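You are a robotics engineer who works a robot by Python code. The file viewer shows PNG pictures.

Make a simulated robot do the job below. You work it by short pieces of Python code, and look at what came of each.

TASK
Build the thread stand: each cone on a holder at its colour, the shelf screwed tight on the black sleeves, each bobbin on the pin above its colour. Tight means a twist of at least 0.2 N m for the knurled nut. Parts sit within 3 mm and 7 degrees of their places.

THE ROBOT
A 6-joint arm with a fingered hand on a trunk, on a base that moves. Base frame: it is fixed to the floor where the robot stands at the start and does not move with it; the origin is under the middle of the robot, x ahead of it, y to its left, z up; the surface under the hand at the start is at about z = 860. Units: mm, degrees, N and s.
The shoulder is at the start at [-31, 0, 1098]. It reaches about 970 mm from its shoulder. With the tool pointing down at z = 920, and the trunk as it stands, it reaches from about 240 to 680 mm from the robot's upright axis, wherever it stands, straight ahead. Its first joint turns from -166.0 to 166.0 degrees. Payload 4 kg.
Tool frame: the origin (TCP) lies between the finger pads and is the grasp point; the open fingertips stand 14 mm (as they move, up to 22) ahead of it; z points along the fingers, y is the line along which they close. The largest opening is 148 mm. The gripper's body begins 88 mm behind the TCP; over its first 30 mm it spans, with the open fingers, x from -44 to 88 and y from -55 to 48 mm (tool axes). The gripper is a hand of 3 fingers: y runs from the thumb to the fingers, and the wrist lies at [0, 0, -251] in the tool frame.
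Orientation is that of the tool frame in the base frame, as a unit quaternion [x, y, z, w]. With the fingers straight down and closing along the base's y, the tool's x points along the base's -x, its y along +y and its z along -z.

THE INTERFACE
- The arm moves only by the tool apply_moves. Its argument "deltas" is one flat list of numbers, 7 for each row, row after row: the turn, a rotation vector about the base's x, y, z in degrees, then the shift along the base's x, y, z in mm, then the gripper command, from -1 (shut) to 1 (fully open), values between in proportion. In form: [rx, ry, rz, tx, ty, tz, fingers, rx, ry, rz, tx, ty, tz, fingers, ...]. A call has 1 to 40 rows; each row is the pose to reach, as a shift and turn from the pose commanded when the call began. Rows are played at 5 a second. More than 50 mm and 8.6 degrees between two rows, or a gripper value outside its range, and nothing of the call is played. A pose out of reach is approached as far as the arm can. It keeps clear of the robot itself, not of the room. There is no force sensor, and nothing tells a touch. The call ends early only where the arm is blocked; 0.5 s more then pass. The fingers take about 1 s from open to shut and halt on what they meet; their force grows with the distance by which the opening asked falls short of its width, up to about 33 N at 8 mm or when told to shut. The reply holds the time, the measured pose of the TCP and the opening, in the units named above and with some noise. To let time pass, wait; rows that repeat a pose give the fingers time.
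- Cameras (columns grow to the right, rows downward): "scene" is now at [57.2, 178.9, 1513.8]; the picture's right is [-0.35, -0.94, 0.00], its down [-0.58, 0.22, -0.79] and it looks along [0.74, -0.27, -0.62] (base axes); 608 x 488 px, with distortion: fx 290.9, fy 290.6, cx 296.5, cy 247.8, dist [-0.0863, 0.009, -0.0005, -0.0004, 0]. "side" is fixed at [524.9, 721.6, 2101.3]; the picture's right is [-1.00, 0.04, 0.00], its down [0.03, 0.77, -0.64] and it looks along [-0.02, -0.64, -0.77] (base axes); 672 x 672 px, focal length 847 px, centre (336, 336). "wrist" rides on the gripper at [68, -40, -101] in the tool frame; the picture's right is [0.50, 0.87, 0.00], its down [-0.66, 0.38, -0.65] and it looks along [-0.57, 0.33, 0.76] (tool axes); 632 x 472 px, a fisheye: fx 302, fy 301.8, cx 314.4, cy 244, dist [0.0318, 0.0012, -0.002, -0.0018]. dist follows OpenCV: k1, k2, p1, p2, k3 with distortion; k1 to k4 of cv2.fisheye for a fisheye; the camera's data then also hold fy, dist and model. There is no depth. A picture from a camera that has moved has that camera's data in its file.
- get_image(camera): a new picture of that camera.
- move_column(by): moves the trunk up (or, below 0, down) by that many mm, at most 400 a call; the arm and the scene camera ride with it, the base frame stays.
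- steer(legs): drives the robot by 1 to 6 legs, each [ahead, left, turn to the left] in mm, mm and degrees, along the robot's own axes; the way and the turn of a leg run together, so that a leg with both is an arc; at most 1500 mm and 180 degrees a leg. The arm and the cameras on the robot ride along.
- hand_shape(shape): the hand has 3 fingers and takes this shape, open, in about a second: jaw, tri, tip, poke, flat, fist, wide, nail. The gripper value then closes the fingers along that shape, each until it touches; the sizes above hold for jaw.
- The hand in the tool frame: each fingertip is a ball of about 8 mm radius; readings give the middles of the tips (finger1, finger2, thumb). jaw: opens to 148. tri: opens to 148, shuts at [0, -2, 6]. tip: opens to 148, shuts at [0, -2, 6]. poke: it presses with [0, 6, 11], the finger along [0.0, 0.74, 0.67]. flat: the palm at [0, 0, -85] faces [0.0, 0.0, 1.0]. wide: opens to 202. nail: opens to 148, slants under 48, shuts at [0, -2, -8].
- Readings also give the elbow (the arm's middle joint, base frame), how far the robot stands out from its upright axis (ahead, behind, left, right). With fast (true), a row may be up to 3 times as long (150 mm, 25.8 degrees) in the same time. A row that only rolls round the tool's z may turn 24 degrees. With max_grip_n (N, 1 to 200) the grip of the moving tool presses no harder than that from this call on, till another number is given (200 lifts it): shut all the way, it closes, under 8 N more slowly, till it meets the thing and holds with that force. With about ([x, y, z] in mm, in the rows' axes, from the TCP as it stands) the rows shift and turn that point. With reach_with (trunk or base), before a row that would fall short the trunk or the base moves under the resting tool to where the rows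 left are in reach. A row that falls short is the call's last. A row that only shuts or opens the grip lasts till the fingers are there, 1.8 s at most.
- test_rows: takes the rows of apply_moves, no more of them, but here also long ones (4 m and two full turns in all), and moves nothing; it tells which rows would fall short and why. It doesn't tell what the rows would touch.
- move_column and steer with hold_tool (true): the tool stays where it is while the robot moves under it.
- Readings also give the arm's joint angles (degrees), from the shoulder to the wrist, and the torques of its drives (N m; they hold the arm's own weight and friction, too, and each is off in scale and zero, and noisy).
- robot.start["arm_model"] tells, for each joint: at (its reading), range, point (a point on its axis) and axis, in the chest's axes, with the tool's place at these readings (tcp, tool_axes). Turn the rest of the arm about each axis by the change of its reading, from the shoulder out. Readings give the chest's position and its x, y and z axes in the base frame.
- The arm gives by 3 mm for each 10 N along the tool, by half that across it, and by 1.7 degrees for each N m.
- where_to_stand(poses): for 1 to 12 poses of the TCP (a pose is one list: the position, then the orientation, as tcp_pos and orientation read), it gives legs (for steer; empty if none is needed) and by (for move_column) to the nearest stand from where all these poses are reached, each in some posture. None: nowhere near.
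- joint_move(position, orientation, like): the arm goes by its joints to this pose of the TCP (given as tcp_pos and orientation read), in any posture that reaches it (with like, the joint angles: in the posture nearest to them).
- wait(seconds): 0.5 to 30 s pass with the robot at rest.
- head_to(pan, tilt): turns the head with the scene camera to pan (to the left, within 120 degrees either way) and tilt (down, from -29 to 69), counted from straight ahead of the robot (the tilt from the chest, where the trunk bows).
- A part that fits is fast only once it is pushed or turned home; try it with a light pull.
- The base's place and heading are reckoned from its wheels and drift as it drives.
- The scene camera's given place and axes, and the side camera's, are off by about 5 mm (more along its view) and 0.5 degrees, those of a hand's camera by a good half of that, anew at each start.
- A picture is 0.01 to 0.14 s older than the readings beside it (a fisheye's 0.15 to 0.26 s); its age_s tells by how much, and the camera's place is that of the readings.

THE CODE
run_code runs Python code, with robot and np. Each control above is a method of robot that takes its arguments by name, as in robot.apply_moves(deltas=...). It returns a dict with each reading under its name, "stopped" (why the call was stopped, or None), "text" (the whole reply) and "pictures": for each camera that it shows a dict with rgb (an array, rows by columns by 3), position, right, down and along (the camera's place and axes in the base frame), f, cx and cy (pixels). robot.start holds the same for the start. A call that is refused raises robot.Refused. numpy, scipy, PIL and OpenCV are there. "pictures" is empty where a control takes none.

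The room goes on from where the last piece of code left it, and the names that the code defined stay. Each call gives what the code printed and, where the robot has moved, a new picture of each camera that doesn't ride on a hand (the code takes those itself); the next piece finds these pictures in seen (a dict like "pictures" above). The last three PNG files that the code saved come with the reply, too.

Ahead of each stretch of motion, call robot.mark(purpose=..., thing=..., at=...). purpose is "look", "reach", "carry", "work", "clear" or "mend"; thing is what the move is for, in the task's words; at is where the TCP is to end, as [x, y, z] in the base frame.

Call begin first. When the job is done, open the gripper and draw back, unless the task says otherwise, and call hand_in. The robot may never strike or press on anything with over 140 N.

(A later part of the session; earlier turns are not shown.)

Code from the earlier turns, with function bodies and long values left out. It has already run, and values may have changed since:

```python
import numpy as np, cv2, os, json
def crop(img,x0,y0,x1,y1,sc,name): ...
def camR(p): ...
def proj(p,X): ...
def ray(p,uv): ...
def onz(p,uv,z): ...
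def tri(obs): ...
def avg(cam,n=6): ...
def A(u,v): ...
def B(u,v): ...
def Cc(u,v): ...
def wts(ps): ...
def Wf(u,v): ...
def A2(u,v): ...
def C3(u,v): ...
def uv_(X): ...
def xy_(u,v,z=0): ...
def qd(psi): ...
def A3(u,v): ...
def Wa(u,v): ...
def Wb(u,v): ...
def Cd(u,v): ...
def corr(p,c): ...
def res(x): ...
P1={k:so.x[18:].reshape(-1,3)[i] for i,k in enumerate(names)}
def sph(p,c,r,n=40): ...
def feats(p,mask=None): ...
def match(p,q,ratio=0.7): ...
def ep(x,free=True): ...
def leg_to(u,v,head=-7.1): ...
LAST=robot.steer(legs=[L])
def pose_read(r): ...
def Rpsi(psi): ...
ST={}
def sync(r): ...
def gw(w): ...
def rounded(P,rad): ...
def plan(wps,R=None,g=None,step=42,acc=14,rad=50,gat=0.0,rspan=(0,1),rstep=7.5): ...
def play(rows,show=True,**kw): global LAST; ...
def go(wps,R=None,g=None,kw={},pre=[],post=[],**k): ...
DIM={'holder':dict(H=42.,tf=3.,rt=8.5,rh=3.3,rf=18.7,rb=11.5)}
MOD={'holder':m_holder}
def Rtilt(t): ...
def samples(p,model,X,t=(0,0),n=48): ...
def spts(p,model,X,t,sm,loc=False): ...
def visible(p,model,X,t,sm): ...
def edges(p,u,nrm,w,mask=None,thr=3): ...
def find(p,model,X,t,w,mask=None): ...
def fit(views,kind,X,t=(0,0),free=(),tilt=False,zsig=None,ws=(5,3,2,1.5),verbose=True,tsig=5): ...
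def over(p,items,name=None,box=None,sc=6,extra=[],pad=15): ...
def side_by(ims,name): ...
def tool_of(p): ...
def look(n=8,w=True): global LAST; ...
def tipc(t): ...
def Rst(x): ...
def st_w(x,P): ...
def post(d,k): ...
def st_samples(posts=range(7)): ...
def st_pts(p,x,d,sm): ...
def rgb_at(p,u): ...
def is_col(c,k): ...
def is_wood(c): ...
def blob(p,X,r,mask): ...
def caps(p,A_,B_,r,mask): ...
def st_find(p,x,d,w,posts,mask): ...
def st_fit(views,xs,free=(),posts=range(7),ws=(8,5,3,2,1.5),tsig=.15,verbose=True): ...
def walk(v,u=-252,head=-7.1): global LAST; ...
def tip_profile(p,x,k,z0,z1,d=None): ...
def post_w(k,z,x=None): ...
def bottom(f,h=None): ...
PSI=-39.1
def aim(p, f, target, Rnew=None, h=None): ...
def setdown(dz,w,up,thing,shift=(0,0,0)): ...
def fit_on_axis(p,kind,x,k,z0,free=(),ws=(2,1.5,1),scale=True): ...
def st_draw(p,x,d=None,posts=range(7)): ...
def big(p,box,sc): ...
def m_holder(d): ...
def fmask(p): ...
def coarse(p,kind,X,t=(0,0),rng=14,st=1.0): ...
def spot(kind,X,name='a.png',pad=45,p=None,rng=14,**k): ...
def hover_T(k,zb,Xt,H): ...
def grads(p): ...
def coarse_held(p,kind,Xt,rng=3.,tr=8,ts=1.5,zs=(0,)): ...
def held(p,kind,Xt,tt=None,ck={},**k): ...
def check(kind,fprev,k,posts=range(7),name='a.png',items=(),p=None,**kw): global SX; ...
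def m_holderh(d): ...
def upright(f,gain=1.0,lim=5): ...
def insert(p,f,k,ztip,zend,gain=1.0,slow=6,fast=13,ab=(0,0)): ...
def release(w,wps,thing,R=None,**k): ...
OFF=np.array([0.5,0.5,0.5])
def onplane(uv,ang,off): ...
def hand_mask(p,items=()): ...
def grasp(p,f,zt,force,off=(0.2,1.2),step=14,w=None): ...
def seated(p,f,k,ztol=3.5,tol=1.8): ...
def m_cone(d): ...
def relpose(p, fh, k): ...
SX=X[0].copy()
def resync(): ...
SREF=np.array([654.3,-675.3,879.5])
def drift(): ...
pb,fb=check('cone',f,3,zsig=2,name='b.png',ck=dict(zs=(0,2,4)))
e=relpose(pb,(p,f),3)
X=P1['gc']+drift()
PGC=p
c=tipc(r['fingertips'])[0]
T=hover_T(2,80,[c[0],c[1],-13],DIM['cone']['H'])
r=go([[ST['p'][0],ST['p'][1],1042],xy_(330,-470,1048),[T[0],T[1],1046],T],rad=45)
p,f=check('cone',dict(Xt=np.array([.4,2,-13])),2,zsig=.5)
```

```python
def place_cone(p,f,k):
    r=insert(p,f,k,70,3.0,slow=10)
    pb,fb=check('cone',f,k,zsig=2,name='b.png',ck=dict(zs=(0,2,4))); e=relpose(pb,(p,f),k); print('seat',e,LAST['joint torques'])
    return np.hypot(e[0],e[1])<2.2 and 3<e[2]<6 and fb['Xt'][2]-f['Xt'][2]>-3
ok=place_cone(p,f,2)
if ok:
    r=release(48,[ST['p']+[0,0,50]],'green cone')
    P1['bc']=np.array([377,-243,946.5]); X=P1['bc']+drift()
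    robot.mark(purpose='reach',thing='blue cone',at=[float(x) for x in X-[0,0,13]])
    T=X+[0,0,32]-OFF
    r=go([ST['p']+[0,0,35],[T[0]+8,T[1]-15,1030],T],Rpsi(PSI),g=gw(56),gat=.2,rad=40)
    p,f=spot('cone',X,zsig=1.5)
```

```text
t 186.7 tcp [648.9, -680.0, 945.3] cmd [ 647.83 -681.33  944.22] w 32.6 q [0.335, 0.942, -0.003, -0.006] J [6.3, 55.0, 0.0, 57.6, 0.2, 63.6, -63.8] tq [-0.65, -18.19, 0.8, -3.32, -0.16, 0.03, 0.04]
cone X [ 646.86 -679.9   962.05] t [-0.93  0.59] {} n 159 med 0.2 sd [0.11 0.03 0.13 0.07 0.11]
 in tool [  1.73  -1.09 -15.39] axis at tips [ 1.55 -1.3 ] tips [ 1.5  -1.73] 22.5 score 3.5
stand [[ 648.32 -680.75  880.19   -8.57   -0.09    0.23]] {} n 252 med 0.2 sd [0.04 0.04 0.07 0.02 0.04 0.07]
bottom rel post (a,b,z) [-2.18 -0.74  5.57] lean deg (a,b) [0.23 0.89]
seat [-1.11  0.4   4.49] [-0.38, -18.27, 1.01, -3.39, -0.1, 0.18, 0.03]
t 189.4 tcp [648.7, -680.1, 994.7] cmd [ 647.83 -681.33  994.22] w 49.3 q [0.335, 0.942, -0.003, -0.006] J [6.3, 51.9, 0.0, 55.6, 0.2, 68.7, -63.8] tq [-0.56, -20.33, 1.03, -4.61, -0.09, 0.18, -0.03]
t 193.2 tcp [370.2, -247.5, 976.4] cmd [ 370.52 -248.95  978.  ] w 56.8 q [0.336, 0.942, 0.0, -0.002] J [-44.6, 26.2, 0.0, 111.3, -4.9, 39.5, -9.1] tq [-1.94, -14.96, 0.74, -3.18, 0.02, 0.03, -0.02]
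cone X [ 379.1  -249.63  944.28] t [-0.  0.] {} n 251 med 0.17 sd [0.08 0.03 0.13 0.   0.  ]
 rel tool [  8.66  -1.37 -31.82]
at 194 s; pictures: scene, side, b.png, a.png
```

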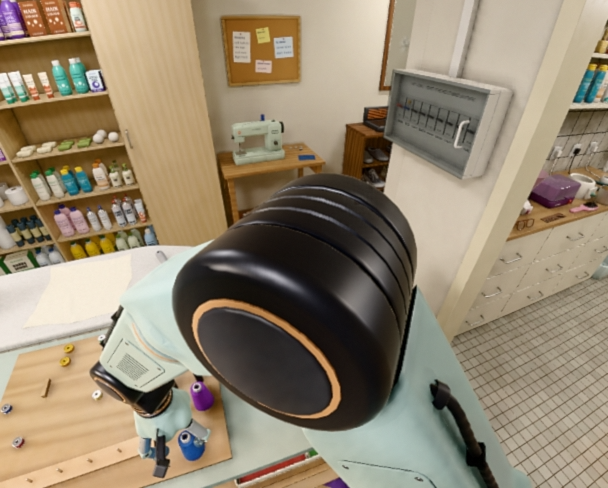

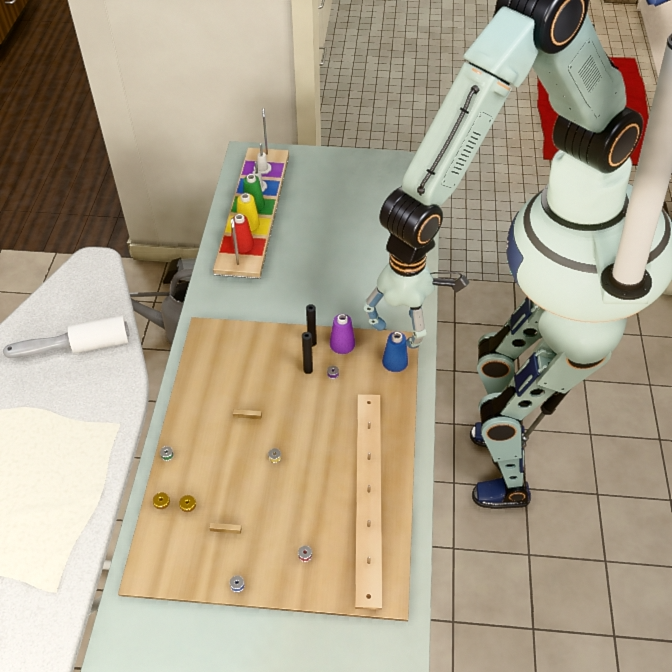

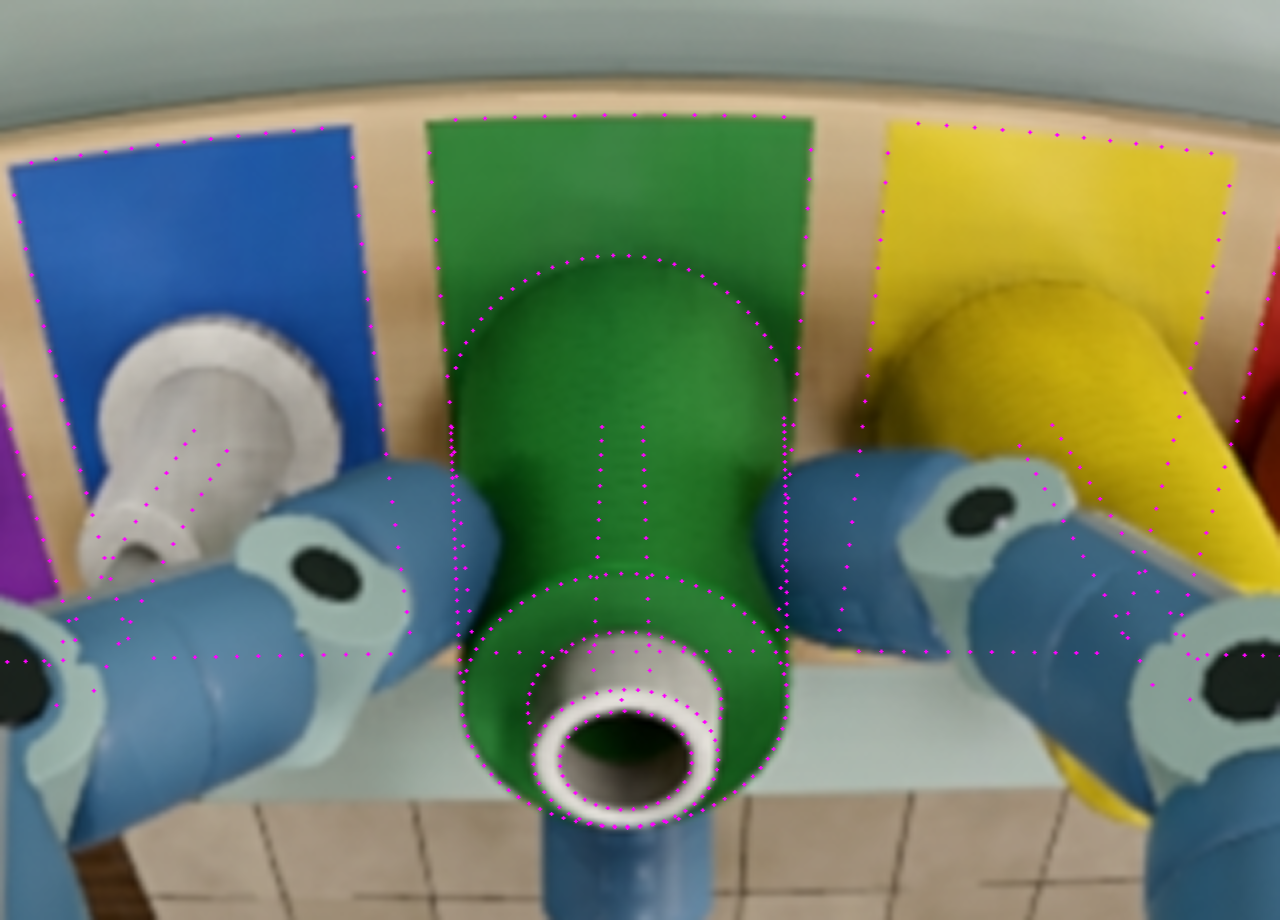

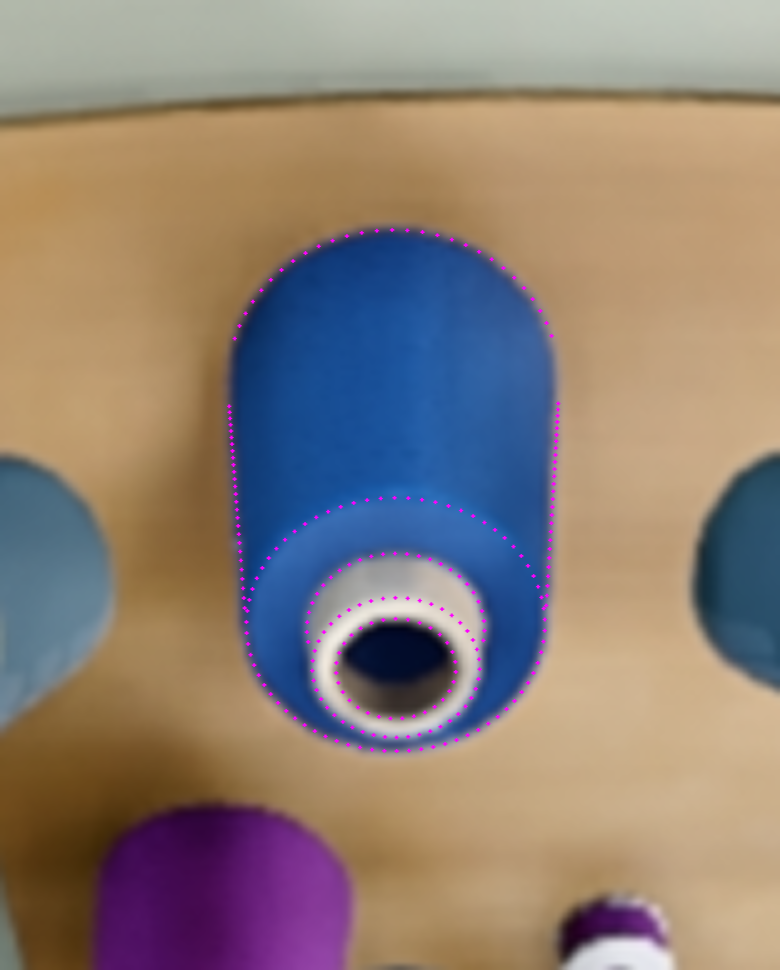

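```python
PBC=p
r=grasp(p,f,-13,12); c=tipc(r['fingertips'])[0]
robot.mark(purpose='carry',thing='blue cone',at=[float(x) for x in post_w(1,69)])
T=hover_T(1,80,[c[0],c[1],-13],DIM['cone']['H'])
r=go([[ST['p'][0],ST['p'][1]-5,1035],[T[0],T[1],1046],T],rad=50)
p,f=check('cone',dict(Xt=np.array([.4,2,-13])),1,zsig=.5)
side_by([big(PBC,(150,100,480,400),2),big(PGC,(150,0,480,300),2)],'b.png')
```

```text
t 196.7 tcp [378.7, -250.3, 931.5] cmd [ 378.54 -251.36  933.18] w 31.0 q [0.336, 0.942, 0.0, -0.002] J [-43.4, 31.8, 0.0, 110.8, -5.3, 34.4, -9.7] tq [-2.23, -15.21, 1.04, -2.95, -0.06, 0.04, 0.02]
 tips [[21.5, 13.0, 5.6], [-18.8, 11.7, 4.8], [0.3, -22.2, 6.0]] (array([1.72, 0.93]), np.float64(23.173281065109467), np.float64(5.466666666666666))
t 201.0 tcp [638.5, -745.1, 1023.5] cmd [ 639.79 -745.11 1023.12] w 30.4 q [0.336, 0.942, 0.0, -0.001] J [12.0, 51.9, 0.0, 50.7, 1.0, 73.0, -69.8] tq [-0.67, -20.82, 0.85, -4.59, -0.15, 0.13, 0.05]
cone X [ 641.36 -743.62 1037.71] t [-0.09  0.11] {} n 170 med 0.24 sd [0.11 0.03 0.13 0.08 0.14]
 in tool [  0.93   0.39 -13.74] axis at tips [0.92 0.34] tips [ 1.43 -0.23] 22.0 score 3.73
stand [[ 648.46 -679.85  879.53   -8.64   -0.11    0.31]] {} n 327 med 0.17 sd [0.05 0.04 0.11 0.02 0.06 0.06]
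bottom rel post (a,b,z) [ 2.02 -1.48 81.72] lean deg (a,b) [-0.2  -0.04]
at 201 s; pictures: scene, side, a.png, b.png
```

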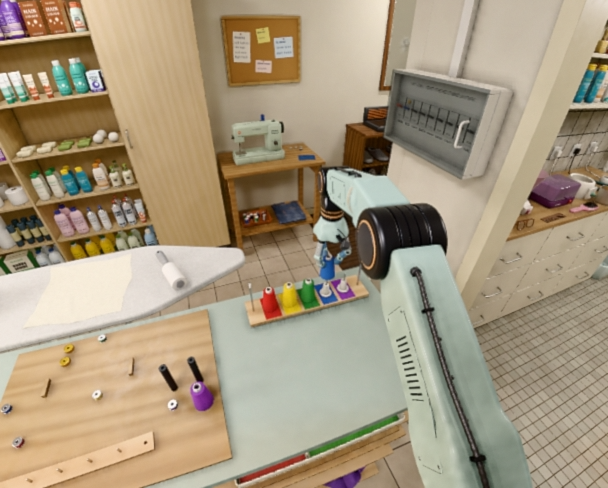

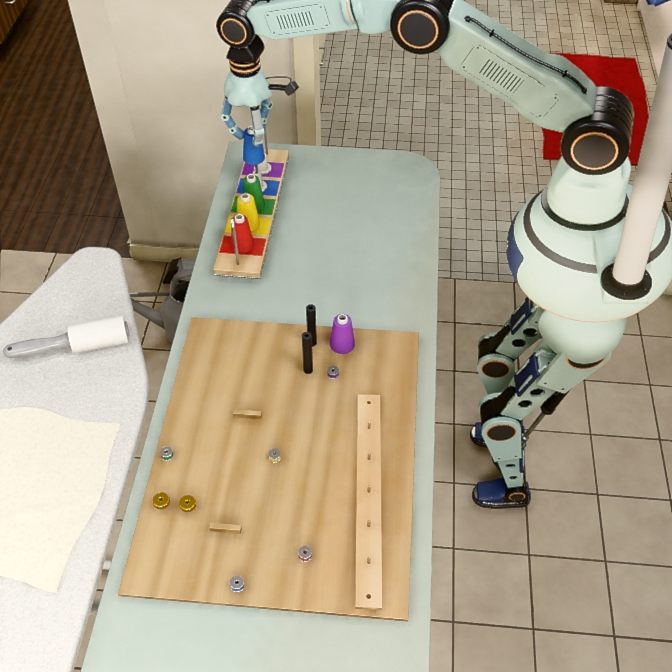

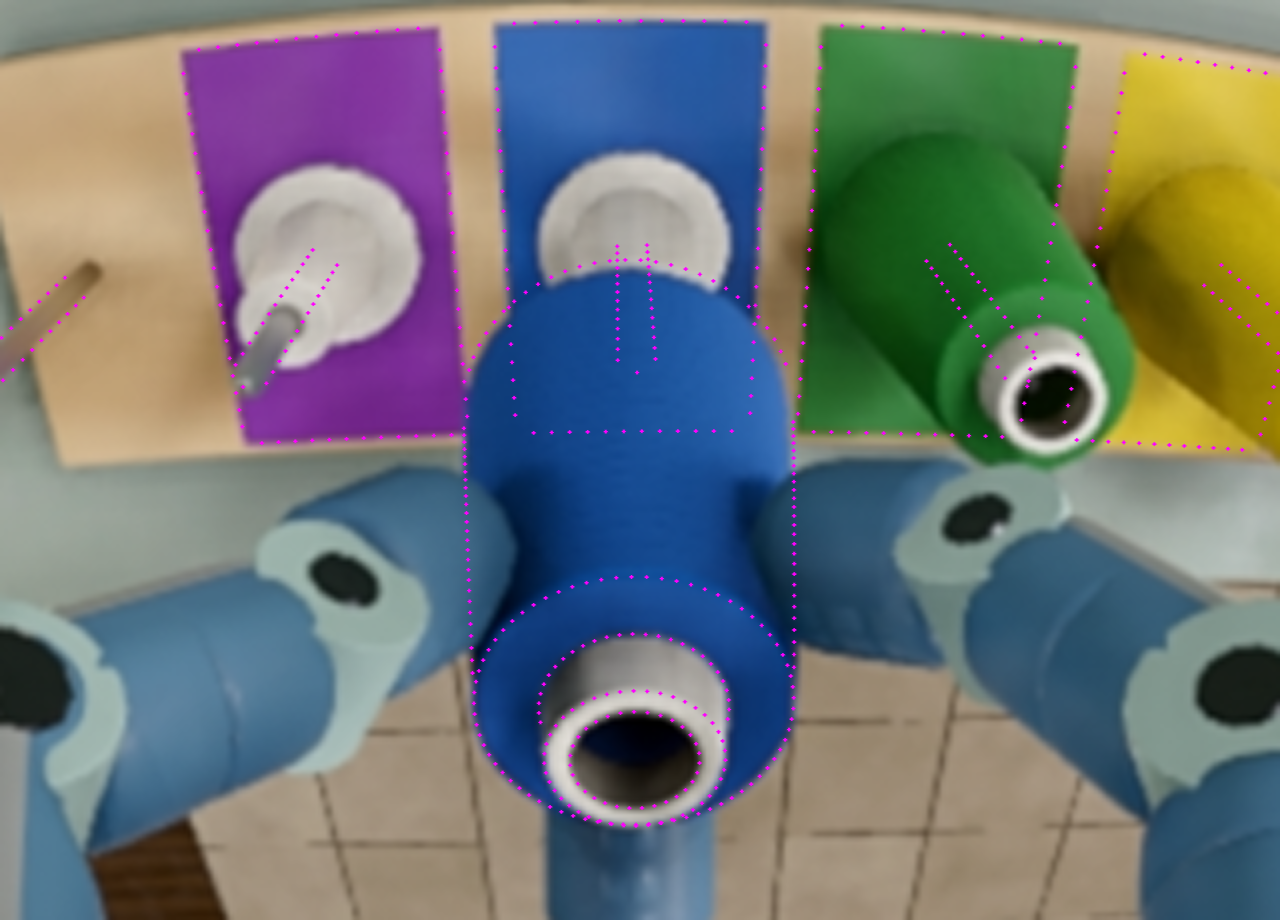

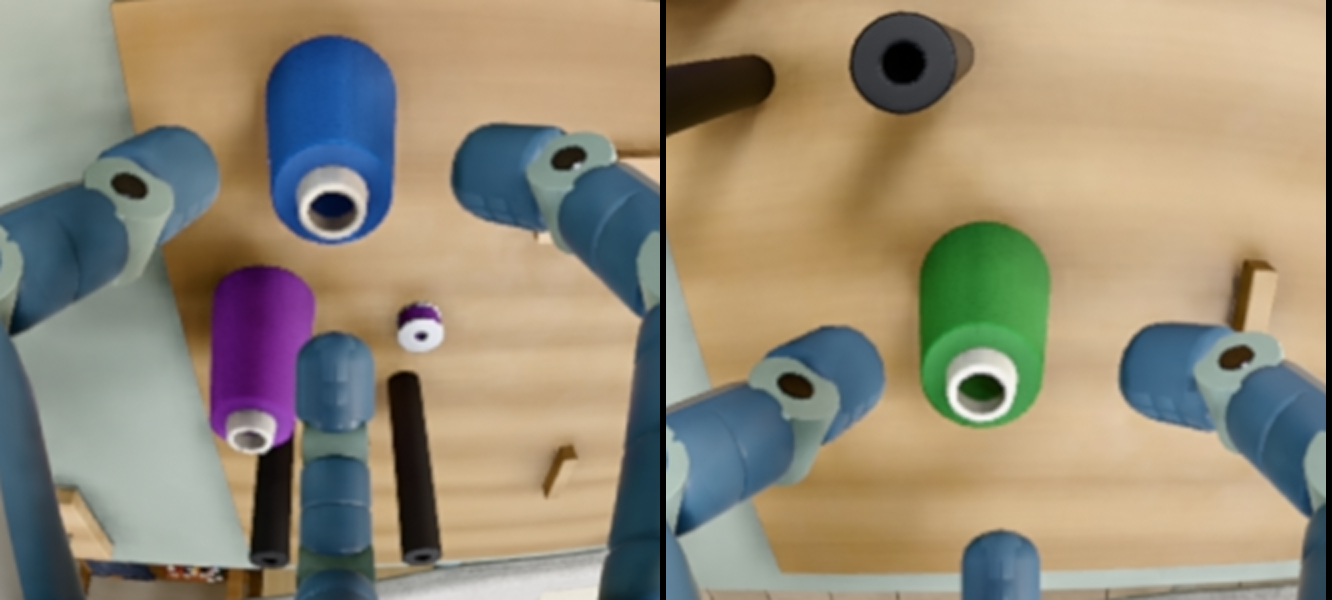

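```python
f2=fit([p],'cone',f['X'],t=(0,-1.),tilt=True,zsig=.5,ws=(3,2,1.5)); f2['Xt']=p['Rt'].inv().apply(f2['X']-p['T']); print(Rst(SX).T@(bottom(f2)-post_w(1,0)))
def m_sleeve(d):
    H=d['H']
    return [(0,d['ro']),(0,d['rh']),(-H,d['ro'],'near')],[(-H,0,d['ro'],d['ro'])],[(-H,0,d['ro'],d['ro'])]
MOD['sleeve']=m_sleeve; DIM['sleeve']=dict(H=102.,ro=8.5,rh=3.6)
X2,e=tri([(PBC,(150+421/2,100+556/2)),(PGC,(150+(903-666)/2,63/2))]); print(X2,e)
gs2=fit([PBC,PGC],'sleeve',X2,free=('H','ro','rh'),ws=(4,3,2,1.5)); DIM['sleeve'].update(gs2['d'])
gs1=fit([PBC],'sleeve',onz(PBC,(150+270/2,100+558/2),gs2['X'][2]),zsig=.3,ws=(4,3,2,1.5))
gp=fit([PBC],'cone',onz(PBC,(150+250/2,100+437/2),945),zsig=1,ws=(4,3,2,1.5))
for g in (gs1,gs2,gp): print(uv_(g['X'])-uv_(gp['X']))
side_by([over(PBC,[gs1,gs2,gp],sc=4),over(PGC,[gs2],sc=6),over(p,[f2],sc=4)],'a.png')
```

```text
cone X [ 641.76 -743.65 1037.24] t [-0.41 -0.83] {} n 182 med 0.2 sd [0.11 0.03 0.13 0.06 0.07]
[ 3.72 -1.67 81.27]
[ 538.21 -236.58  969.8 ] [array([-0.2,  0. ]), array([ 0.5, -0.1])]
sleeve X [ 537.95 -236.5   970.15] t [-0.  0.] {'H': 99.7, 'ro': 8.6, 'rh': 3.73} n 273 med 0.16 sd [0.02 0.02 0.06 0.   0.  ]
sleeve X [ 529.92 -300.86  969.93] t [-0.  0.] {} n 117 med 0.21 sd [0.59 0.17 0.26 0.   0.  ]
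cone X [ 474.84 -296.61  945.07] t [-0.  0.] {} n 221 med 0.24 sd [0.2  0.08 0.17 0.   0.  ]
[55.18  2.59]
[55.2  67.44]
[0. 0.]
at 201 s; pictures: a.png
```

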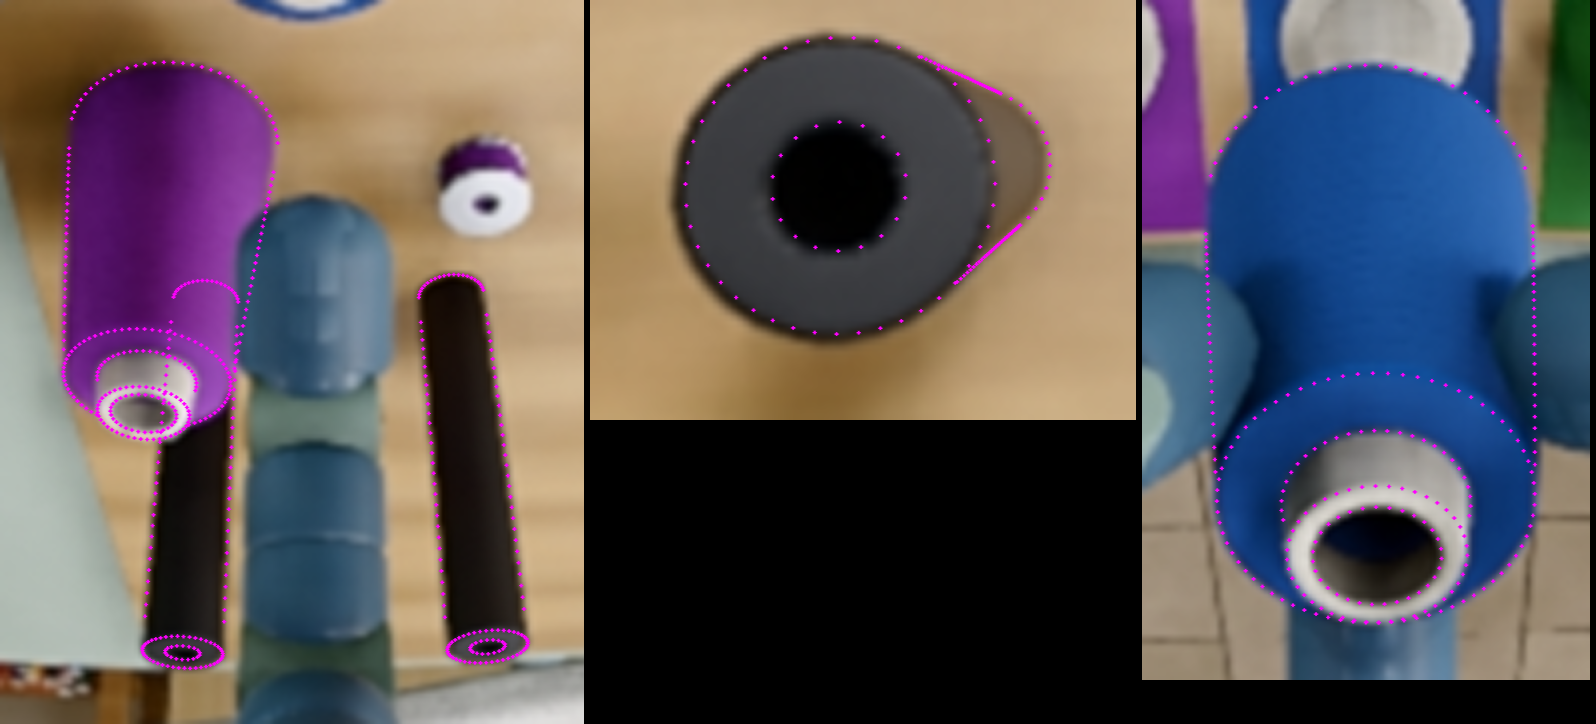

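```python
ok=place_cone(p,f2,1)
if ok:
    r=release(48,[ST['p']+[0,0,50]],'blue cone')
    X=gp['X']
    robot.mark(purpose='reach',thing='purple cone',at=[float(x) for x in X-[0,0,13]])
    T=X+[0,0,32]-OFF
    r=go([ST['p']+[0,0,35],[T[0],T[1],1030],T],Rpsi(PSI-45),g=gw(54),gat=.2,rad=35,rspan=(.15,.85))
    p,f=spot('cone',X,zsig=1.5); crop(p['rgb'],0,0,632,472,2,'w.png')
```

```text
t 203.9 tcp [637.2, -742.9, 948.2] cmd [ 636.85 -743.49  944.87] w 30.4 q [0.335, 0.942, 0.001, -0.007] J [11.9, 56.4, 0.0, 54.6, 1.2, 65.3, -69.8] tq [-0.88, -17.9, 0.89, -2.66, -0.18, 0.3, 0.06]
cone X [ 637.71 -740.99  963.38] t [-0.04  2.01] {} n 181 med 0.27 sd [0.11 0.03 0.13 0.09 0.12]
 in tool [  1.57   0.1  -15.17] axis at tips [ 1.86 -0.33] tips [1.43 0.01] 21.9 score 3.67
stand [[ 648.74 -678.97  880.33   -8.53   -0.12    0.2 ]] {} n 221 med 0.23 sd [0.05 0.05 0.09 0.03 0.06 0.08]
bottom rel post (a,b,z) [-4.37 -0.44  6.61] lean deg (a,b) [1.8  0.19]
seat [-0.34 -0.08  4.67] [-0.45, -18.33, 0.99, -2.76, -0.01, 0.21, 0.0]
t 206.7 tcp [637.0, -741.9, 995.2] cmd [ 636.85 -743.49  994.87] w 50.1 q [0.335, 0.942, 0.001, -0.008] J [12.0, 53.2, 0.0, 52.8, 1.1, 70.4, -69.8] tq [-0.77, -20.95, 0.67, -4.48, -0.06, 0.09, 0.03]
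t 210.4 tcp [475.4, -296.2, 974.0] cmd [ 474.34 -297.11  976.57] w 55.1 q [0.667, 0.745, 0.001, -0.001] J [-33.4, 33.1, 0.0, 97.5, -3.5, 45.6, 22.8] tq [-1.71, -16.38, 0.97, -3.75, 0.01, 0.07, -0.04]
cone X [ 473.55 -296.82  945.71] t [-0.  0.] {} n 251 med 0.2 sd [0.05 0.07 0.14 0.   0.  ]
 rel tool [ -2.44  -0.99 -30.15]
at 211 s; pictures: scene, side, b.png, a.png, w.png
```

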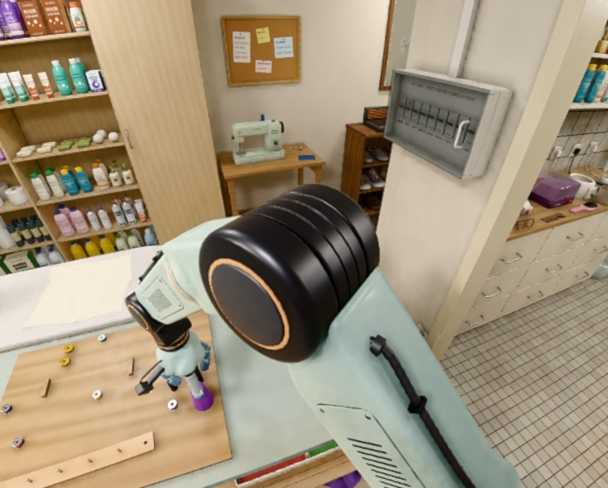

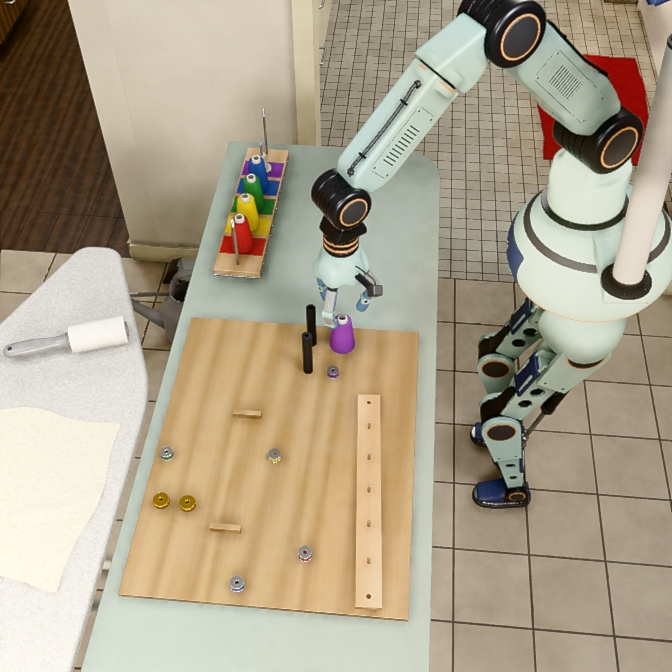

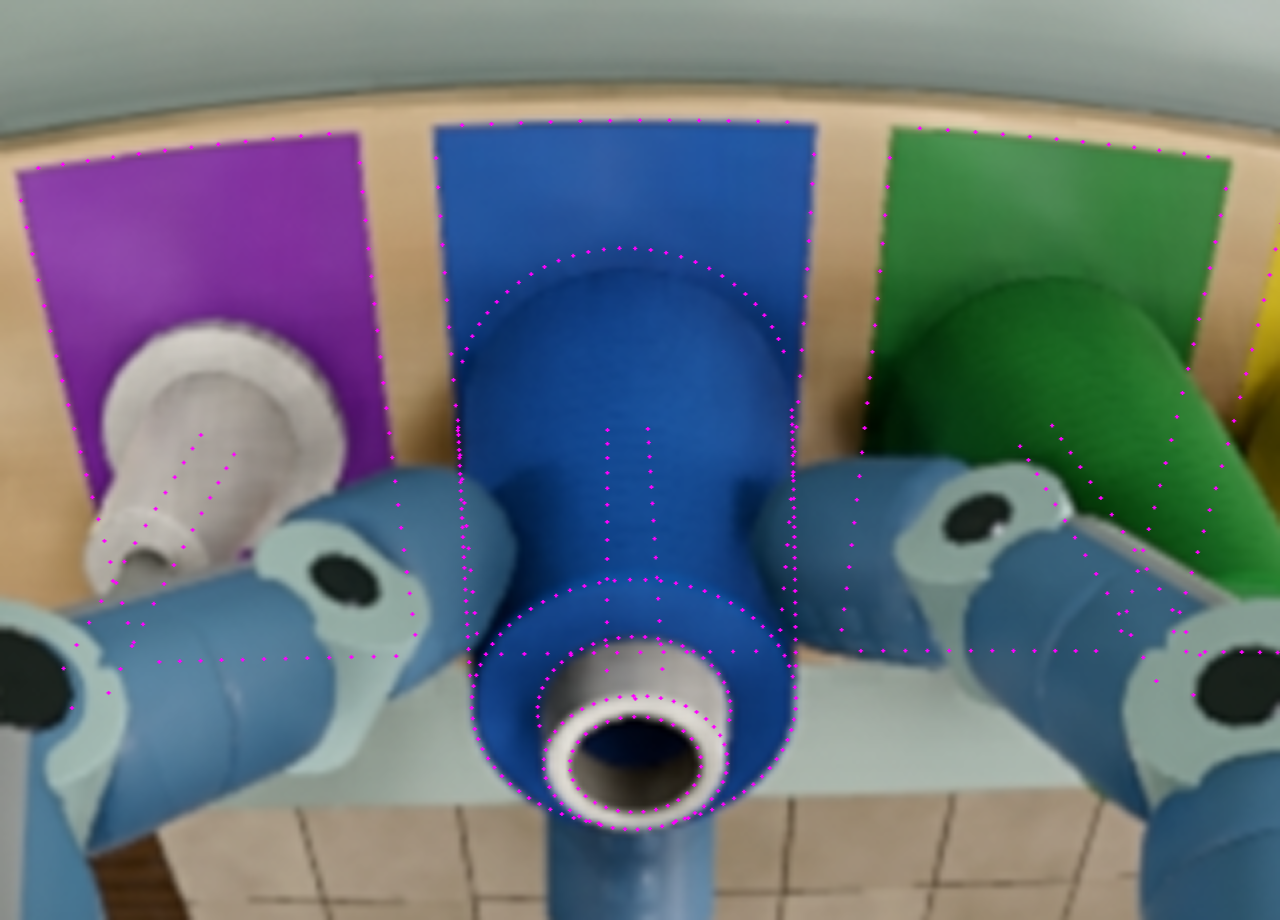

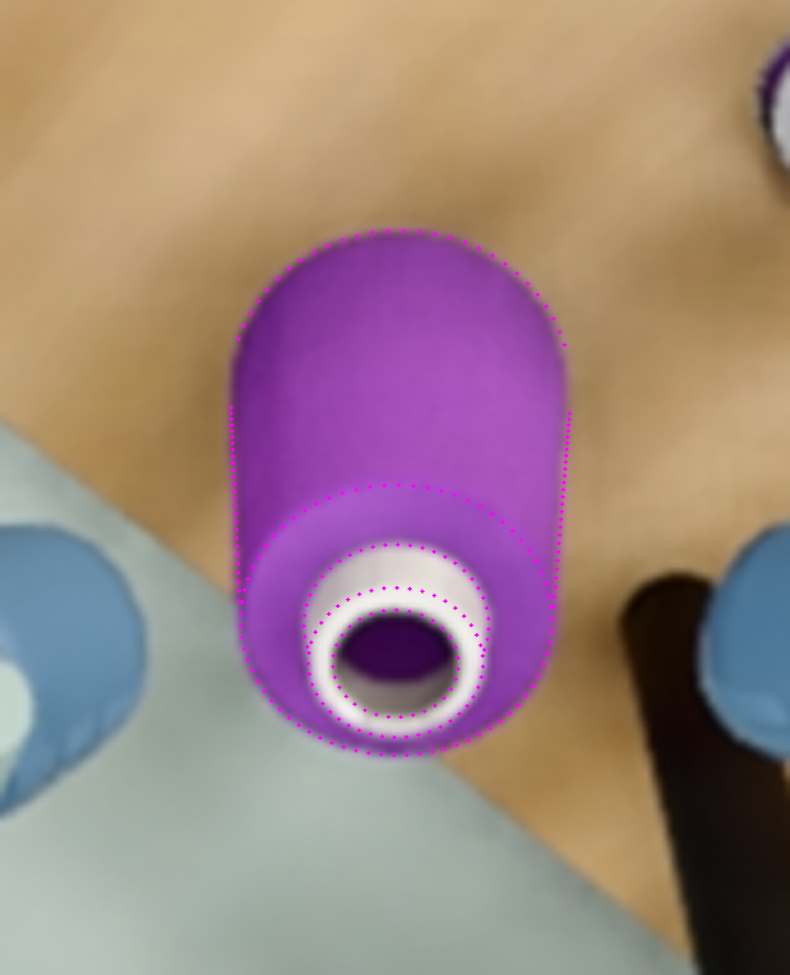

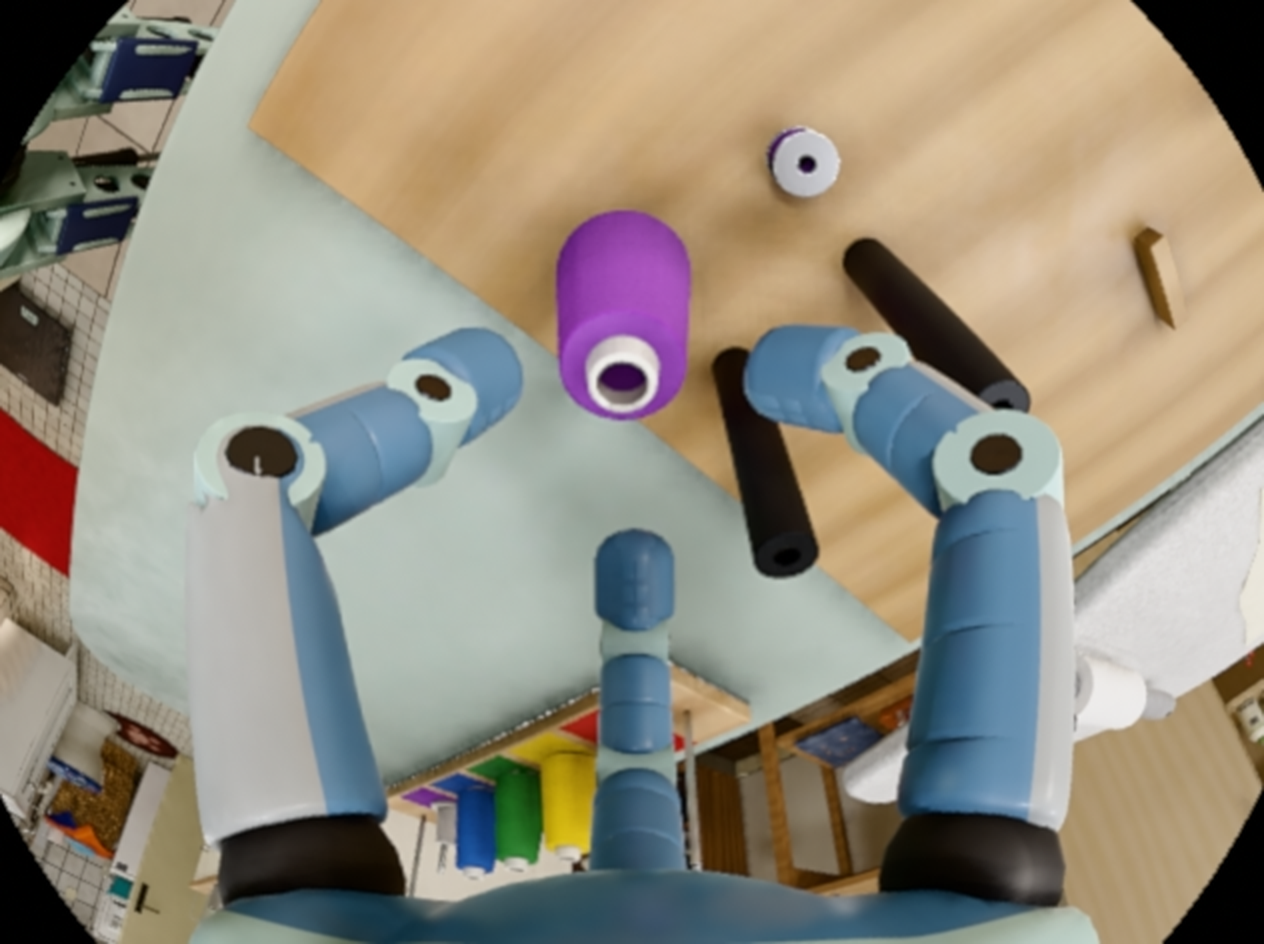

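```python
PPC=p
r=grasp(p,f,-13,12); c=tipc(r['fingertips'])[0]
robot.mark(purpose='carry',thing='purple cone',at=[float(x) for x in post_w(0,69)])
T=post_w(0,80+DIM['cone']['H'])-Rpsi(PSI).apply([c[0],c[1],-13])-OFF
r=go([[ST['p'][0]-4,ST['p'][1]-4,1050],[T[0],T[1],1048],T],Rpsi(PSI),rad=45,rspan=(.25,.9))
p,f=check('cone',dict(Xt=np.array([.4,2,-13])),0,zsig=.5,ck=dict(tr=3,ts=.75))
```

```text
t 213.9 tcp [470.9, -297.9, 933.0] cmd [ 470.76 -298.44  933.43] w 31.8 q [0.667, 0.745, 0.001, -0.001] J [-33.2, 36.6, 0.0, 99.5, -3.8, 40.0, 23.2] tq [-2.04, -16.89, 0.97, -3.52, -0.05, 0.06, 0.02]
 tips [[19.5, 11.3, 5.3], [-21.0, 11.4, 5.4], [0.1, -22.2, 5.5]] (array([-0.78,  0.67]), np.float64(22.89159750725342), np.float64(5.3999999999999995))
t 218.2 tcp [629.7, -801.8, 1023.4] cmd [ 629.07 -803.78 1023.46] w 32.4 q [0.334, 0.943, -0.001, 0.001] J [17.0, 54.2, 0.0, 46.4, 1.4, 74.9, -74.9] tq [0.21, -22.09, 0.89, -4.71, -0.15, 0.05, 0.01]
cone X [ 630.86 -800.36 1035.51] t [-1.69  0.88] {} n 181 med 0.21 sd [0.11 0.03 0.12 0.08 0.09]
 in tool [ -1.1    1.87 -13.08] axis at tips [-1.15  1.23] tips [-1.52  0.55] 22.8 score 3.76
stand [[ 646.85 -678.12  878.32   -8.71   -0.13    0.  ]] {} n 243 med 0.16 sd [0.07 0.05 0.15 0.03 0.08 0.1 ]
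bottom rel post (a,b,z) [ 1.91  0.16 80.65] lean deg (a,b) [0.63 1.67]
at 219 s; pictures: scene, side, a.png
```

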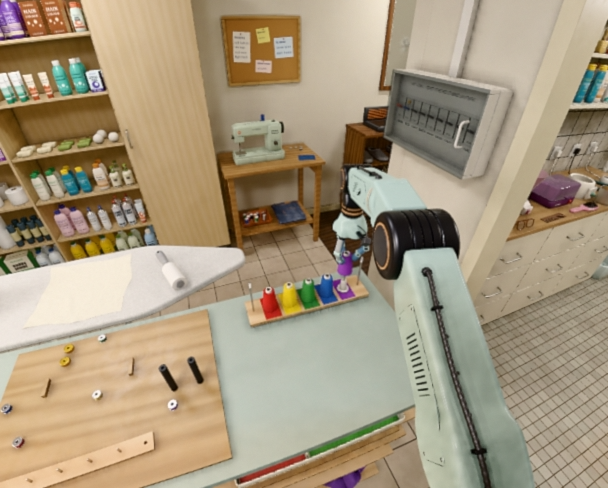

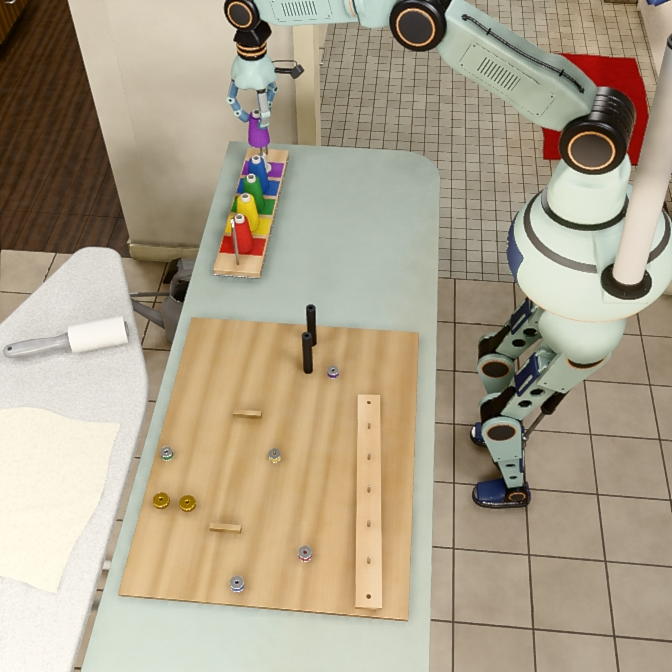

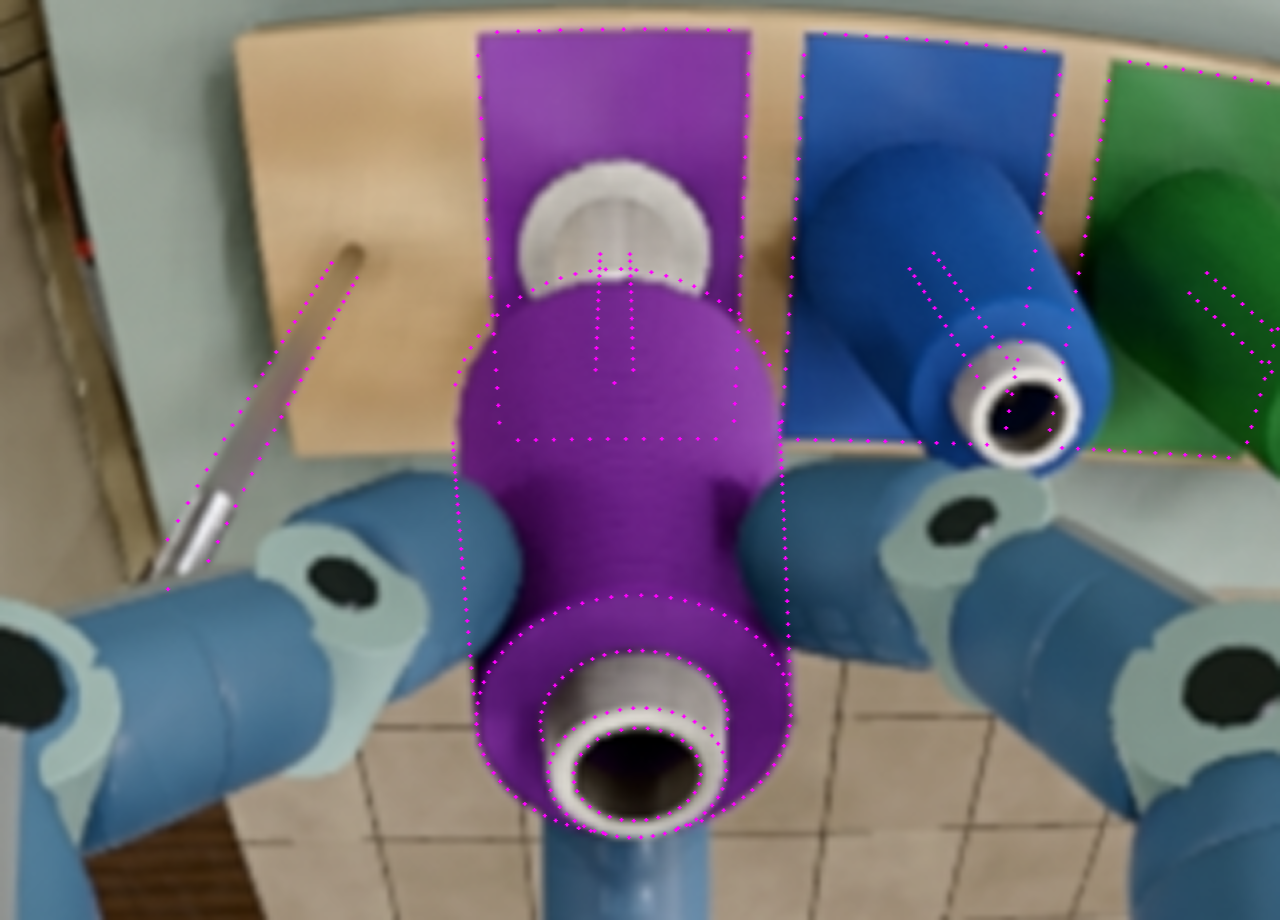

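```python
f2=fit([p],'cone',f['X'],t=(-1.7,-.6),tilt=True,zsig=.5,ws=(3,2,1.5)); f2['Xt']=p['Rt'].inv().apply(f2['X']-p['T']); print(Rst(SX).T@(bottom(f2)-post_w(0,0))); over(p,[f2],'c.png',sc=4)
ok=place_cone(p,f2,0)
if ok:
    r=release(48,[ST['p']+[0,0,88]],'purple cone')
    PST=look(); PST['smask']=hand_mask(PST)
    X=gs1['X']
    robot.mark(purpose='reach',thing='black sleeve',at=[float(x) for x in X-[0,0,24]])
    T=X+[0,0,30]-OFF
    r=go([[T[0],T[1],1040],T],Rpsi(PSI),g=gw(40),gat=.2,rad=35)
    p,f=spot('sleeve',X,zsig=1.5,rng=8)
```

```text
cone X [ 631.43 -800.46 1034.87] t [-1.56 -0.04] {} n 190 med 0.17 sd [0.11 0.03 0.12 0.05 0.07]
[ 3.68  0.51 79.99]
t 221.3 tcp [626.0, -805.2, 947.9] cmd [ 625.4  -805.64  946.48] w 32.7 q [0.334, 0.942, 0.013, -0.005] J [17.7, 58.9, 0.0, 49.5, 3.1, 67.8, -76.5] tq [-0.21, -19.36, 0.8, -3.25, -0.18, -0.02, 0.07]
cone X [ 627.74 -803.49  963.37] t [-0.22  1.91] {} n 190 med 0.27 sd [0.11 0.03 0.13 0.08 0.14]
 in tool [ -0.48   1.63 -14.4 ] axis at tips [-0.33  0.71] tips [-1.78  0.39] 22.7 score 3.72
stand [[ 647.69 -677.99  880.62   -8.59   -0.19   -0.08]] {} n 153 med 0.18 sd [0.06 0.06 0.16 0.04 0.09 0.24]
bottom rel post (a,b,z) [-3.45 -1.76  6.1 ] lean deg (a,b) [1.95 0.33]
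seat [ 0.11 -1.07  4.08] [-0.12, -19.39, 0.97, -3.52, -0.13, 0.11, 0.0]
t 224.2 tcp [624.8, -804.4, 1034.7] cmd [ 625.4  -805.64 1034.48] w 47.9 q [0.334, 0.942, 0.013, -0.005] J [17.9, 54.1, 0.0, 44.7, 3.0, 77.4, -76.1] tq [0.11, -21.04, 0.82, -4.92, -0.07, 0.15, 0.02]
t 228.2 tcp [529.4, -299.9, 1000.8] cmd [ 529.42 -301.36  999.43] w 39.3 q [0.335, 0.942, 0.0, 0.001] J [-30.7, 37.0, 0.0, 84.7, -2.9, 54.4, -25.1] tq [-1.23, -17.81, 0.85, -3.89, 0.04, 0.06, -0.03]
sleeve X [ 527.7  -300.93  972.84] t [-0.  0.] {} n 140 med 0.17 sd [0.13 0.03 0.23 0.   0.  ]
 rel tool [ -2.25  -1.05 -28.64]
at 229 s; pictures: scene, side, c.png, b.png, a.png
```

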